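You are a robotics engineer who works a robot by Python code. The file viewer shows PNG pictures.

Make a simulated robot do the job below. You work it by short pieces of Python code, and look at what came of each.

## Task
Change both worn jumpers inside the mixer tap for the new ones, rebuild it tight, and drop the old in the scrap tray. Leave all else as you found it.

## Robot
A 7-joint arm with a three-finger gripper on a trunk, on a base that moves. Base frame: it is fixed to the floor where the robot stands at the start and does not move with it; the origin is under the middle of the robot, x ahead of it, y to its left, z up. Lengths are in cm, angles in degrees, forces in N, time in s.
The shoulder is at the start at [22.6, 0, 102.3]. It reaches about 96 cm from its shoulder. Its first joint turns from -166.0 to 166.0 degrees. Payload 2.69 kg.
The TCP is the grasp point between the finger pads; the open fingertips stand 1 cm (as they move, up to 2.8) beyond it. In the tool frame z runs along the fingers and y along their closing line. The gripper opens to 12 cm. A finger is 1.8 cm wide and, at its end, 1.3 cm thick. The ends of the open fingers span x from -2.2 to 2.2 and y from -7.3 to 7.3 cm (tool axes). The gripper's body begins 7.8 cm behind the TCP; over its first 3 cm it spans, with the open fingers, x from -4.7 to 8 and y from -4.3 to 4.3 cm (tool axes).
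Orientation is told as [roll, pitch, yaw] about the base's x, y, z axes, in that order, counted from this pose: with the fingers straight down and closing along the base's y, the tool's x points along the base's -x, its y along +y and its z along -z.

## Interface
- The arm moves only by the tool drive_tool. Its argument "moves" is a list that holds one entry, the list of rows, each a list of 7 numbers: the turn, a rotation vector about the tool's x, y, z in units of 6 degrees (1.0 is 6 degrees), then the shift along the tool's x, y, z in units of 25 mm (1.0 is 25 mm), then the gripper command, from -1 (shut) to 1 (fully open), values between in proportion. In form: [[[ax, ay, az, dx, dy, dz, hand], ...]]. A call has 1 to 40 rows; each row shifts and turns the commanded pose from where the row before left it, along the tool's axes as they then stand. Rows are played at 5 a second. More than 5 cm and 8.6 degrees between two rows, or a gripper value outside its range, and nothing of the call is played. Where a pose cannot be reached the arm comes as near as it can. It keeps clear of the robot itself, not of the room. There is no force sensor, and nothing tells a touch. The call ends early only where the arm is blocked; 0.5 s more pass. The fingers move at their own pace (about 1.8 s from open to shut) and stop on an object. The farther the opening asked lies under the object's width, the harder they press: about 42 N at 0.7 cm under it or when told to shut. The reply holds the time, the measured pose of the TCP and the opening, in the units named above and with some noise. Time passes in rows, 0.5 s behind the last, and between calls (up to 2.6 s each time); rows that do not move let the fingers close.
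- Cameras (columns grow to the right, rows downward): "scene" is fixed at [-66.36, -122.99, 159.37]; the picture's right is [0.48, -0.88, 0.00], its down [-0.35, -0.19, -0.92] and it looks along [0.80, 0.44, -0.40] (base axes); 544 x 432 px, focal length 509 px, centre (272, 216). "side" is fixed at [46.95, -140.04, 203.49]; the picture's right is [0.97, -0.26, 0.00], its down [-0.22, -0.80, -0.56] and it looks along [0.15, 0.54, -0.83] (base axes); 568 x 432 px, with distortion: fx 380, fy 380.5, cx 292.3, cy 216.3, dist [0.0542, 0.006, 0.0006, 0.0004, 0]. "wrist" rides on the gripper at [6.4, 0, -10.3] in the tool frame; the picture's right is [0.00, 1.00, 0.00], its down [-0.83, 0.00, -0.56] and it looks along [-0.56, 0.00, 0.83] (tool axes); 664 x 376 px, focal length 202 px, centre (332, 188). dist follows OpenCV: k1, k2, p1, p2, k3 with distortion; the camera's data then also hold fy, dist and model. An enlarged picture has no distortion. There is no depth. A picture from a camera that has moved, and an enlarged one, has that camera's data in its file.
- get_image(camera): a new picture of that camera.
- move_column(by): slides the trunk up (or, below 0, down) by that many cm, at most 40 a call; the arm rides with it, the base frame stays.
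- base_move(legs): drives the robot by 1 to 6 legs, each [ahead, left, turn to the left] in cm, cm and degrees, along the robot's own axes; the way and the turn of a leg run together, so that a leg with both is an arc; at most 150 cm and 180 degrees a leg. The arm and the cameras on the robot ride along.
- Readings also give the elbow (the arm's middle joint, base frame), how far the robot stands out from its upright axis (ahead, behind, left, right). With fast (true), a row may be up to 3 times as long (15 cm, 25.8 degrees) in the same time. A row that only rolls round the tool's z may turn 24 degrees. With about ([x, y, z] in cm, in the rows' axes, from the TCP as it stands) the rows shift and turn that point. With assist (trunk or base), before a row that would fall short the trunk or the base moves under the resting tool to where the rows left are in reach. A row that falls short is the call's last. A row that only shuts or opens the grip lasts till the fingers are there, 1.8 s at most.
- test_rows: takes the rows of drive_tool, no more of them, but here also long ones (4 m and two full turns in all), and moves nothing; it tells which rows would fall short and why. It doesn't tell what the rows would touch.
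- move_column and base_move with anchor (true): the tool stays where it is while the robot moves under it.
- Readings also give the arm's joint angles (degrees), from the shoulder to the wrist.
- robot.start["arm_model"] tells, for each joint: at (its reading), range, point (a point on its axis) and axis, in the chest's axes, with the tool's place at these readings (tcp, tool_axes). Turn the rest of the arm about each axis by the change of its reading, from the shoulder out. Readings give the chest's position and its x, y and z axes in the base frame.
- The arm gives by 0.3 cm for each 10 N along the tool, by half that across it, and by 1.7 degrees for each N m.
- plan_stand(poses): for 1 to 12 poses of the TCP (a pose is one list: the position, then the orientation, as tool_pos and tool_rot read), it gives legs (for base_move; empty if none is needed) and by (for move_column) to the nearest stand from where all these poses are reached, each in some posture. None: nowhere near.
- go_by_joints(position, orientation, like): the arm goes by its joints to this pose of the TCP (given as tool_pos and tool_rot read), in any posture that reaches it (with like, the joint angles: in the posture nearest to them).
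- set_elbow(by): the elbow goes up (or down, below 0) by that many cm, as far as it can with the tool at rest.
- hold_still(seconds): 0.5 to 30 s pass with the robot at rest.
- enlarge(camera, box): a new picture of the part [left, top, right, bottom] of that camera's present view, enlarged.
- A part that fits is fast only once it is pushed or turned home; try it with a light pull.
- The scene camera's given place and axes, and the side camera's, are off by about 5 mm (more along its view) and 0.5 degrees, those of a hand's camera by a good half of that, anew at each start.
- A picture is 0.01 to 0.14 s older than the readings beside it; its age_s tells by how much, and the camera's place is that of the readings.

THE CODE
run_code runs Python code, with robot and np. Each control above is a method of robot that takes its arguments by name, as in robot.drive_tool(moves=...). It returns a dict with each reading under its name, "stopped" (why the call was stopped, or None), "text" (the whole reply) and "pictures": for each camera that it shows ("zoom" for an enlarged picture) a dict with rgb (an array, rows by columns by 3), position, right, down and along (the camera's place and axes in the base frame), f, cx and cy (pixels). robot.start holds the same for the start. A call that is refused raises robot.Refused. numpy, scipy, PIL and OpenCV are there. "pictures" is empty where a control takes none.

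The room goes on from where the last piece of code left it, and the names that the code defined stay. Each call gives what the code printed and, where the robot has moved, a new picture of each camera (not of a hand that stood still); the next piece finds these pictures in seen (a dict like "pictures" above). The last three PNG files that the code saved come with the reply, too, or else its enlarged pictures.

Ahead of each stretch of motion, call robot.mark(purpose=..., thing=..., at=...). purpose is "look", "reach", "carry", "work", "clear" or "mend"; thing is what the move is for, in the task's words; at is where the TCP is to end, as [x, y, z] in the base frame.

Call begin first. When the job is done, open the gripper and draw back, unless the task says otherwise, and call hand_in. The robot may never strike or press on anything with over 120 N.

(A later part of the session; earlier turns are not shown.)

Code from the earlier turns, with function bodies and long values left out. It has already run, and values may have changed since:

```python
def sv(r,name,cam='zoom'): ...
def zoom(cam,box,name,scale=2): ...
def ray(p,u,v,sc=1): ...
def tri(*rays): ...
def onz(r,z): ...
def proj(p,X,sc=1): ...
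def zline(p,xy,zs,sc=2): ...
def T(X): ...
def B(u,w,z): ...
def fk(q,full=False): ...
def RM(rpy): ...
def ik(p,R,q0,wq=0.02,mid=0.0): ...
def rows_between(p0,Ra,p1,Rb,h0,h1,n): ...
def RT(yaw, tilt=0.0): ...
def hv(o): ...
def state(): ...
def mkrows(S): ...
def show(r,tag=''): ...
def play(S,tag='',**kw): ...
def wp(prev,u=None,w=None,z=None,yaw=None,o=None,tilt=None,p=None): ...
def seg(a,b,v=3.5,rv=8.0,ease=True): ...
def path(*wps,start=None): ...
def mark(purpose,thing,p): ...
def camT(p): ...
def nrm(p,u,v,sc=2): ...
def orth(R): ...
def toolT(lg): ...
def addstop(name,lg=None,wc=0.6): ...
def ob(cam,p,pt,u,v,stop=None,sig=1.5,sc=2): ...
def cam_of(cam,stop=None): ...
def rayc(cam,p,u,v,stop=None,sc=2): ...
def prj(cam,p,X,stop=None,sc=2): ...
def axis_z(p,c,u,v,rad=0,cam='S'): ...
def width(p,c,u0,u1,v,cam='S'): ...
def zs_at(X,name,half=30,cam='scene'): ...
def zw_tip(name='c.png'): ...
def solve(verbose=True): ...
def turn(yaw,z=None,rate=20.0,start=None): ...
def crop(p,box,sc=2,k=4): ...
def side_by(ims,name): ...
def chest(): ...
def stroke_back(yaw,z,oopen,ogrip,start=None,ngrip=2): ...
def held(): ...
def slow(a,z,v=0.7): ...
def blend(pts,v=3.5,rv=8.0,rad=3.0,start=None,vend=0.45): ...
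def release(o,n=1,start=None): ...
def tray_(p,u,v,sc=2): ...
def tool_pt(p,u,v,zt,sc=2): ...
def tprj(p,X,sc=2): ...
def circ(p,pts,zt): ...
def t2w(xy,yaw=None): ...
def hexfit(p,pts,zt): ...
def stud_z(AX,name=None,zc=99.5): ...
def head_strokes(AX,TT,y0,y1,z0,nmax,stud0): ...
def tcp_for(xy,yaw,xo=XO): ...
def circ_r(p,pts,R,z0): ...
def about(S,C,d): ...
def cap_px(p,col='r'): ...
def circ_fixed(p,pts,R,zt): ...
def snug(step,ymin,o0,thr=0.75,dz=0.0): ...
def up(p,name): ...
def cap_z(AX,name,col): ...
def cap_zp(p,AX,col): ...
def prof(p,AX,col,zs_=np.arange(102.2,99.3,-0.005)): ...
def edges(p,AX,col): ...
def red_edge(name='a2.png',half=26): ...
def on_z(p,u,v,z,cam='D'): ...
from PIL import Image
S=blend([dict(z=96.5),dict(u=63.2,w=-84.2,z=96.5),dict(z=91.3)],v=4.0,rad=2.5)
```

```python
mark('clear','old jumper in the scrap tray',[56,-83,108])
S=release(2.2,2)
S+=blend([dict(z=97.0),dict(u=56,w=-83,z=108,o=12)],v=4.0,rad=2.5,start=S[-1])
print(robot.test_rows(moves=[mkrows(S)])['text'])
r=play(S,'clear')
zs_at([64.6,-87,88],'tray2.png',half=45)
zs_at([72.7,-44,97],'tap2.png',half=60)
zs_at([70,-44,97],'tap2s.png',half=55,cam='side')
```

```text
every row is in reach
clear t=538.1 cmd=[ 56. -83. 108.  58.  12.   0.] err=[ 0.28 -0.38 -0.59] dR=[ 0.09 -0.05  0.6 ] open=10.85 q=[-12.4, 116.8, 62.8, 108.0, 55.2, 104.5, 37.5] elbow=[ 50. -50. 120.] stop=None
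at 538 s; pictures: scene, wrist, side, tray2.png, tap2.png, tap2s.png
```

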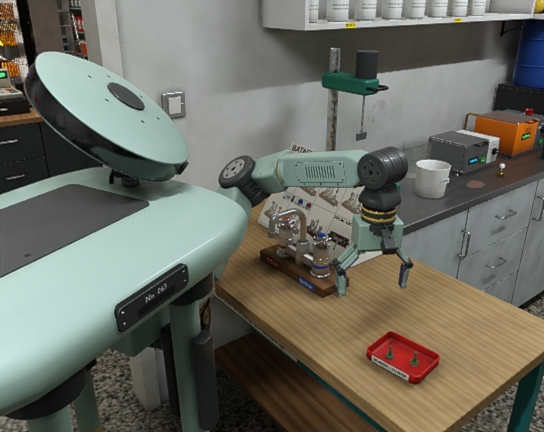

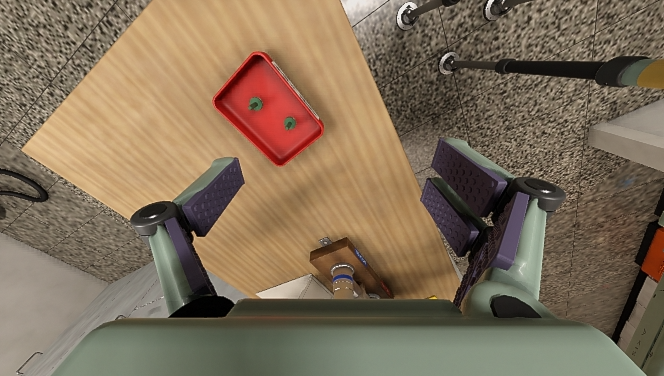

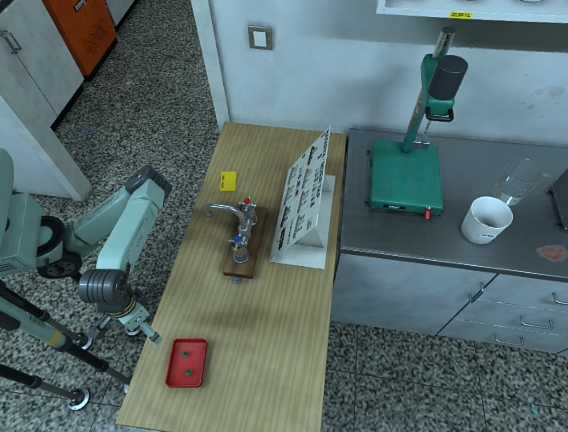

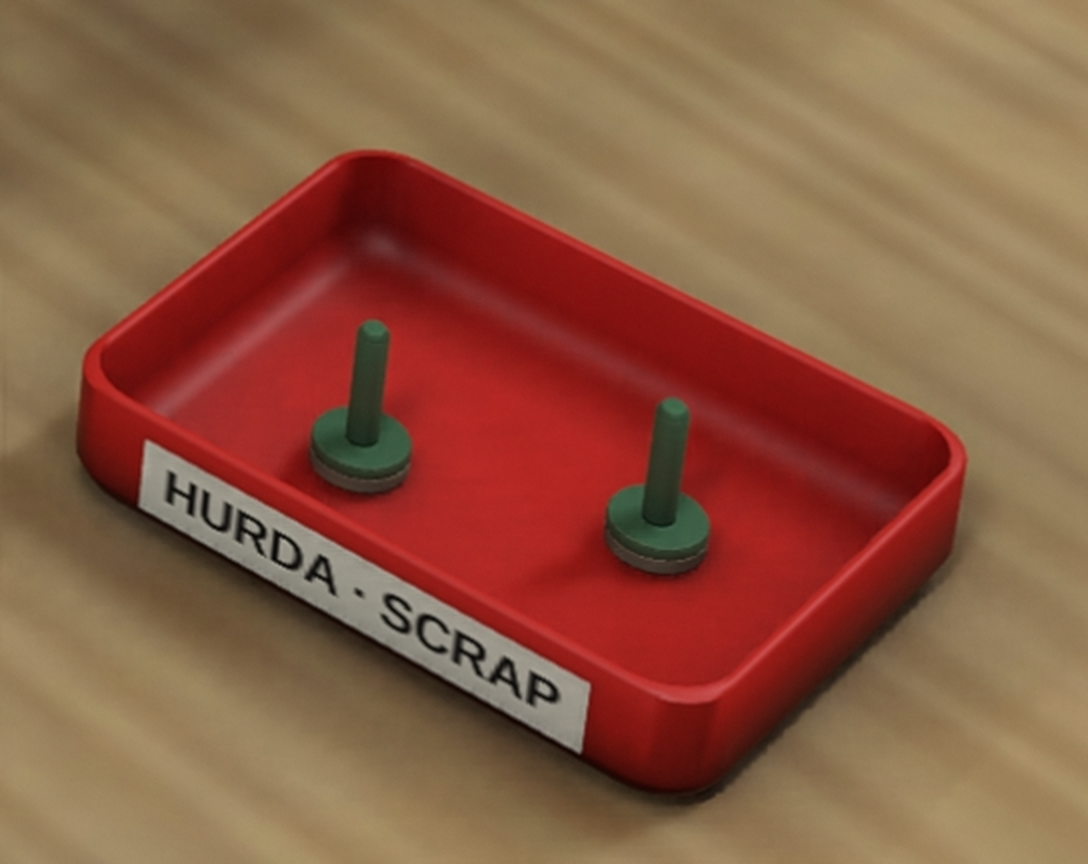

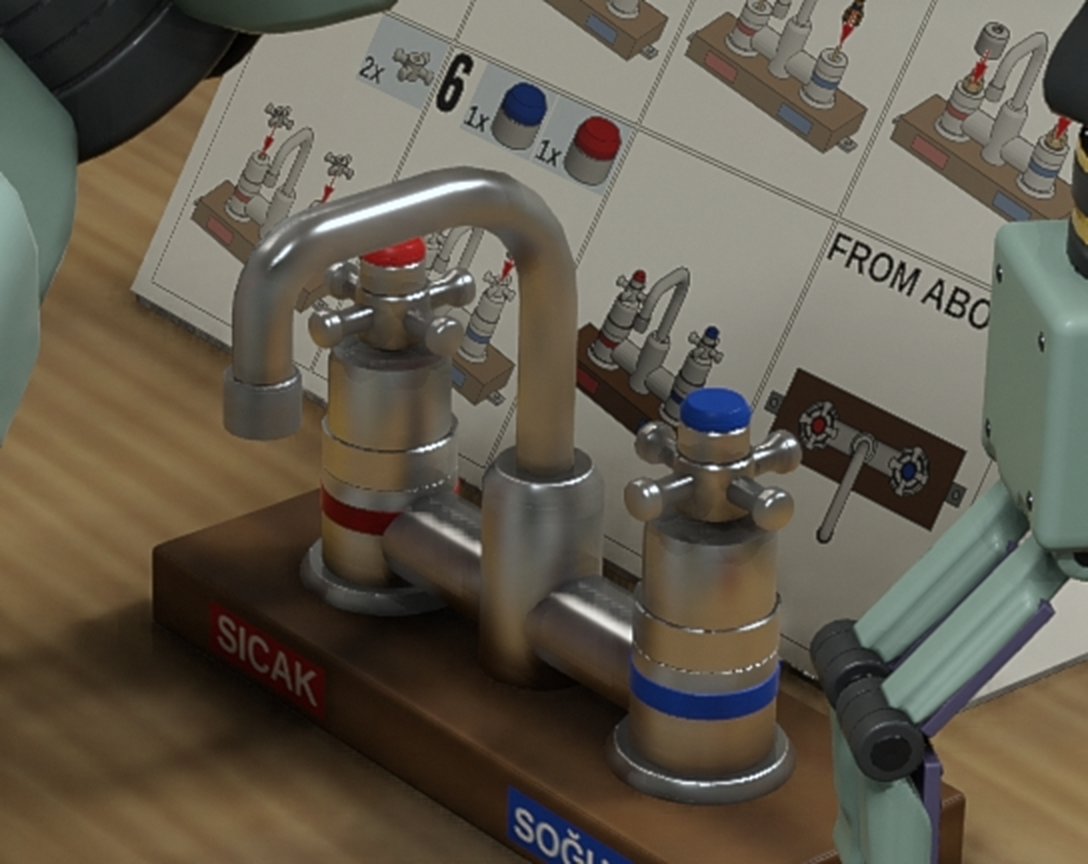

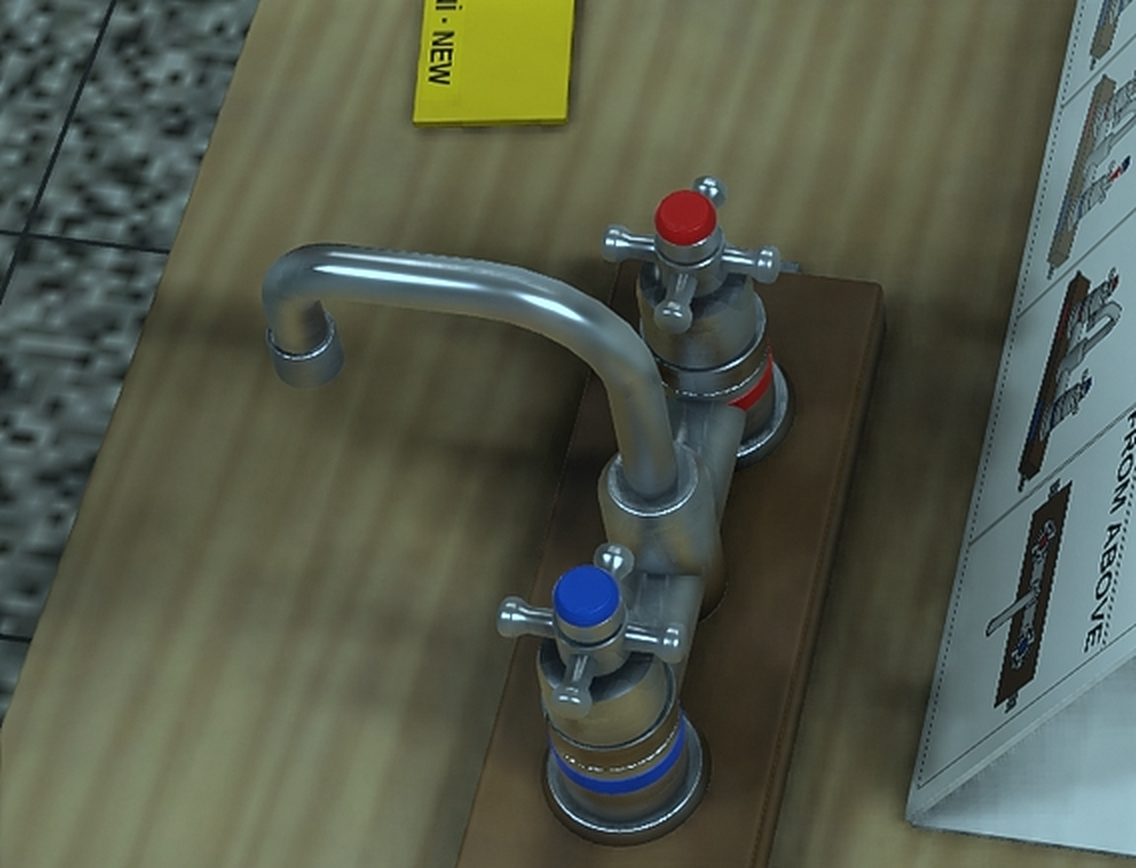

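```python
from PIL import Image
for c in ('scene','side'):
    a=robot.start['pictures'][c]['rgb']; b=robot.get_image(camera=c)['pictures'][c]['rgb']
    d=np.clip(np.abs(a.astype(int)-b.astype(int))*3,0,255).astype(np.uint8)
    box=(230,120,470,400) if c=='scene' else (140,110,380,410)
    ims=[Image.fromarray(x).crop(box).resize(((box[2]-box[0])*3,(box[3]-box[1])*3),Image.LANCZOS) for x in (a,b,d)]
    W=Image.new('RGB',(sum(i.width for i in ims),ims[0].height))
    x=0
    for i in ims: W.paste(i,(x,0)); x+=i.width
    W.save(f'cmp_{c}.png')
```

```text
at 538 s; pictures: none, as the robot has not moved
```

```python
import os
print(os.getcwd(), [ (f,os.path.getsize(f)) for f in os.listdir('.') if f.startswith('cmp_')])
for c in ('scene','side'):
    im=Image.open(f'cmp_{c}.png'); print(im.size)
    im.resize((im.width*2//3,im.height*2//3),Image.LANCZOS).save(f'cmpb_{c}.png')
```

```text
/workdir/runs/start0 [('cmp_scene.png', 1784540), ('cmp_side.png', 1826629)]
(2160, 840)
(2160, 900)
at 538 s; pictures: cmpb_scene.png, cmpb_side.png
```

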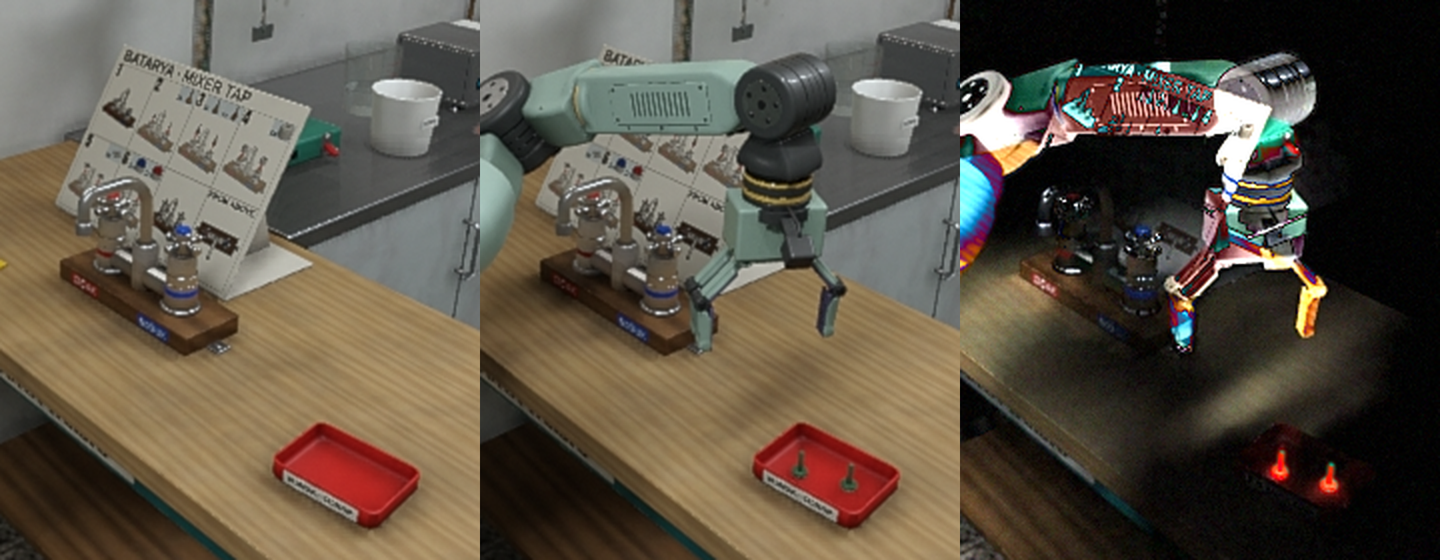

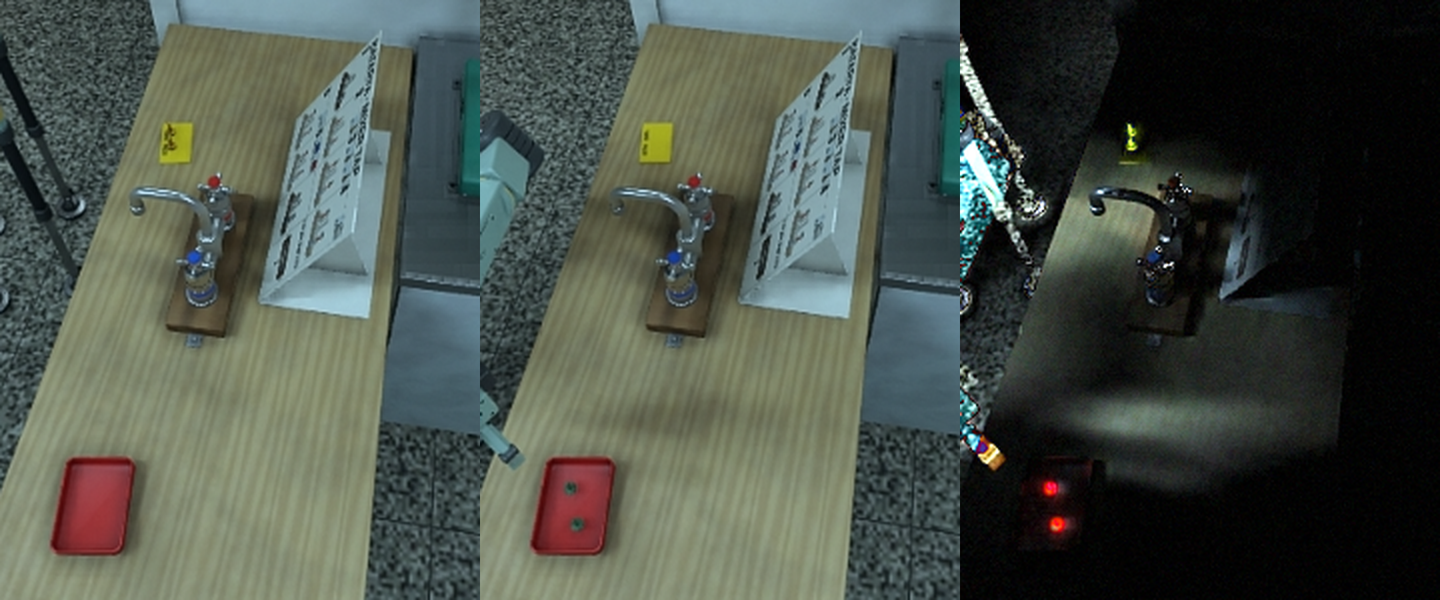

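```python
rows=[]
for c,box in (('scene',(262,200,342,285)),('side',(200,190,280,275))):
    a=robot.start['pictures'][c]['rgb']
    b=np.mean([robot.get_image(camera=c)['pictures'][c]['rgb'].astype(float) for _ in range(3)],0).astype(np.uint8)
    ims=[Image.fromarray(x).crop(box).resize((640,680),Image.BICUBIC) for x in (a,b)]
    W=Image.new('RGB',(1280,680)); W.paste(ims[0],(0,0)); W.paste(ims[1],(640,0)); W.save(f'cmpc_{c}.png')
```

```text
at 538 s; pictures: cmpc_scene.png, cmpc_side.png
```

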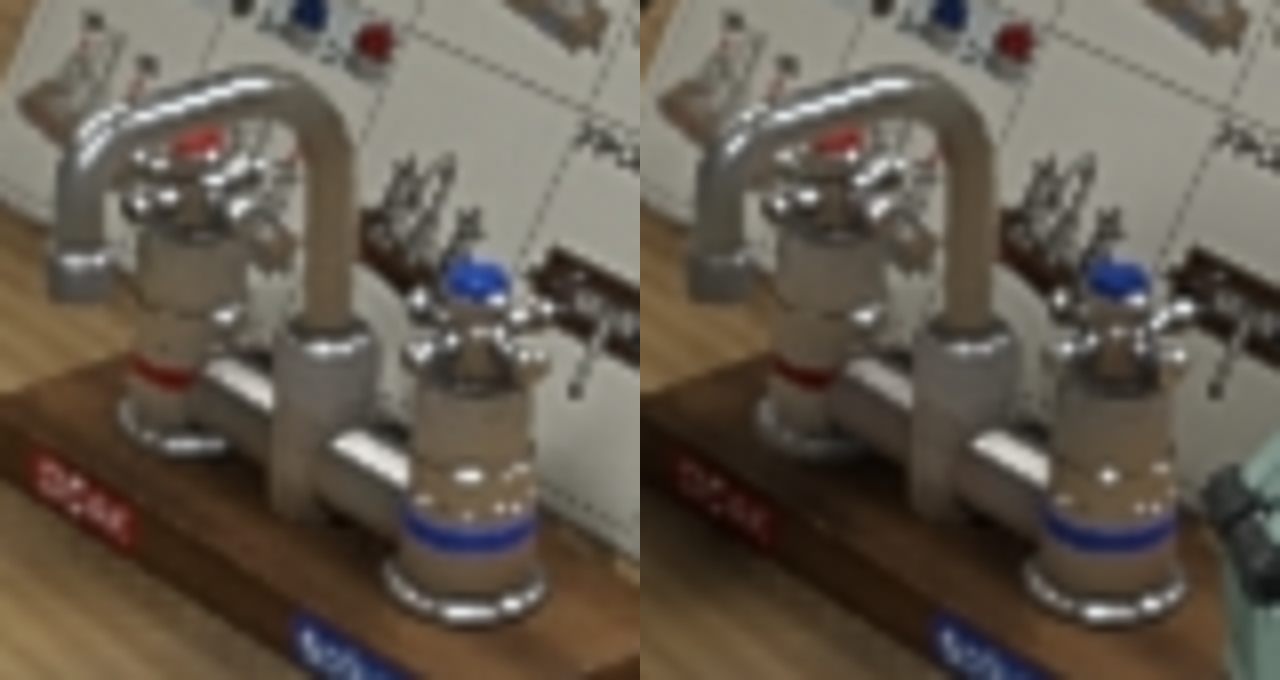

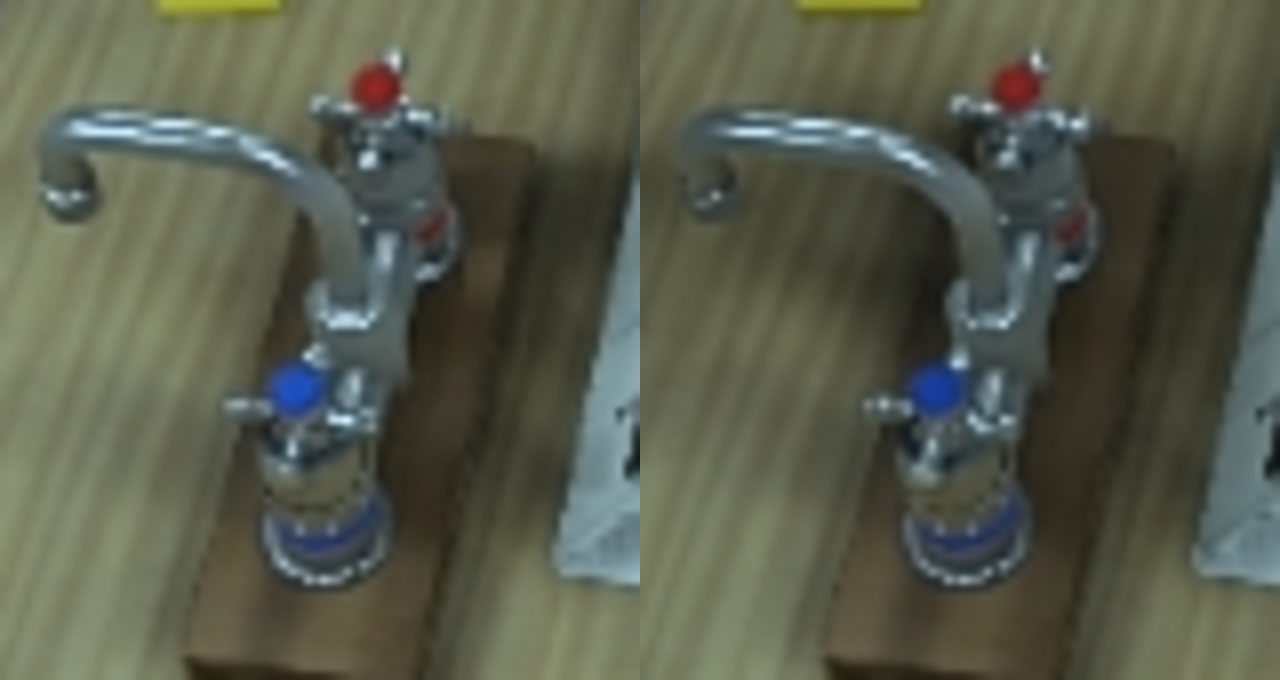

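Request:
hand_in()

```text
Handed in.
```

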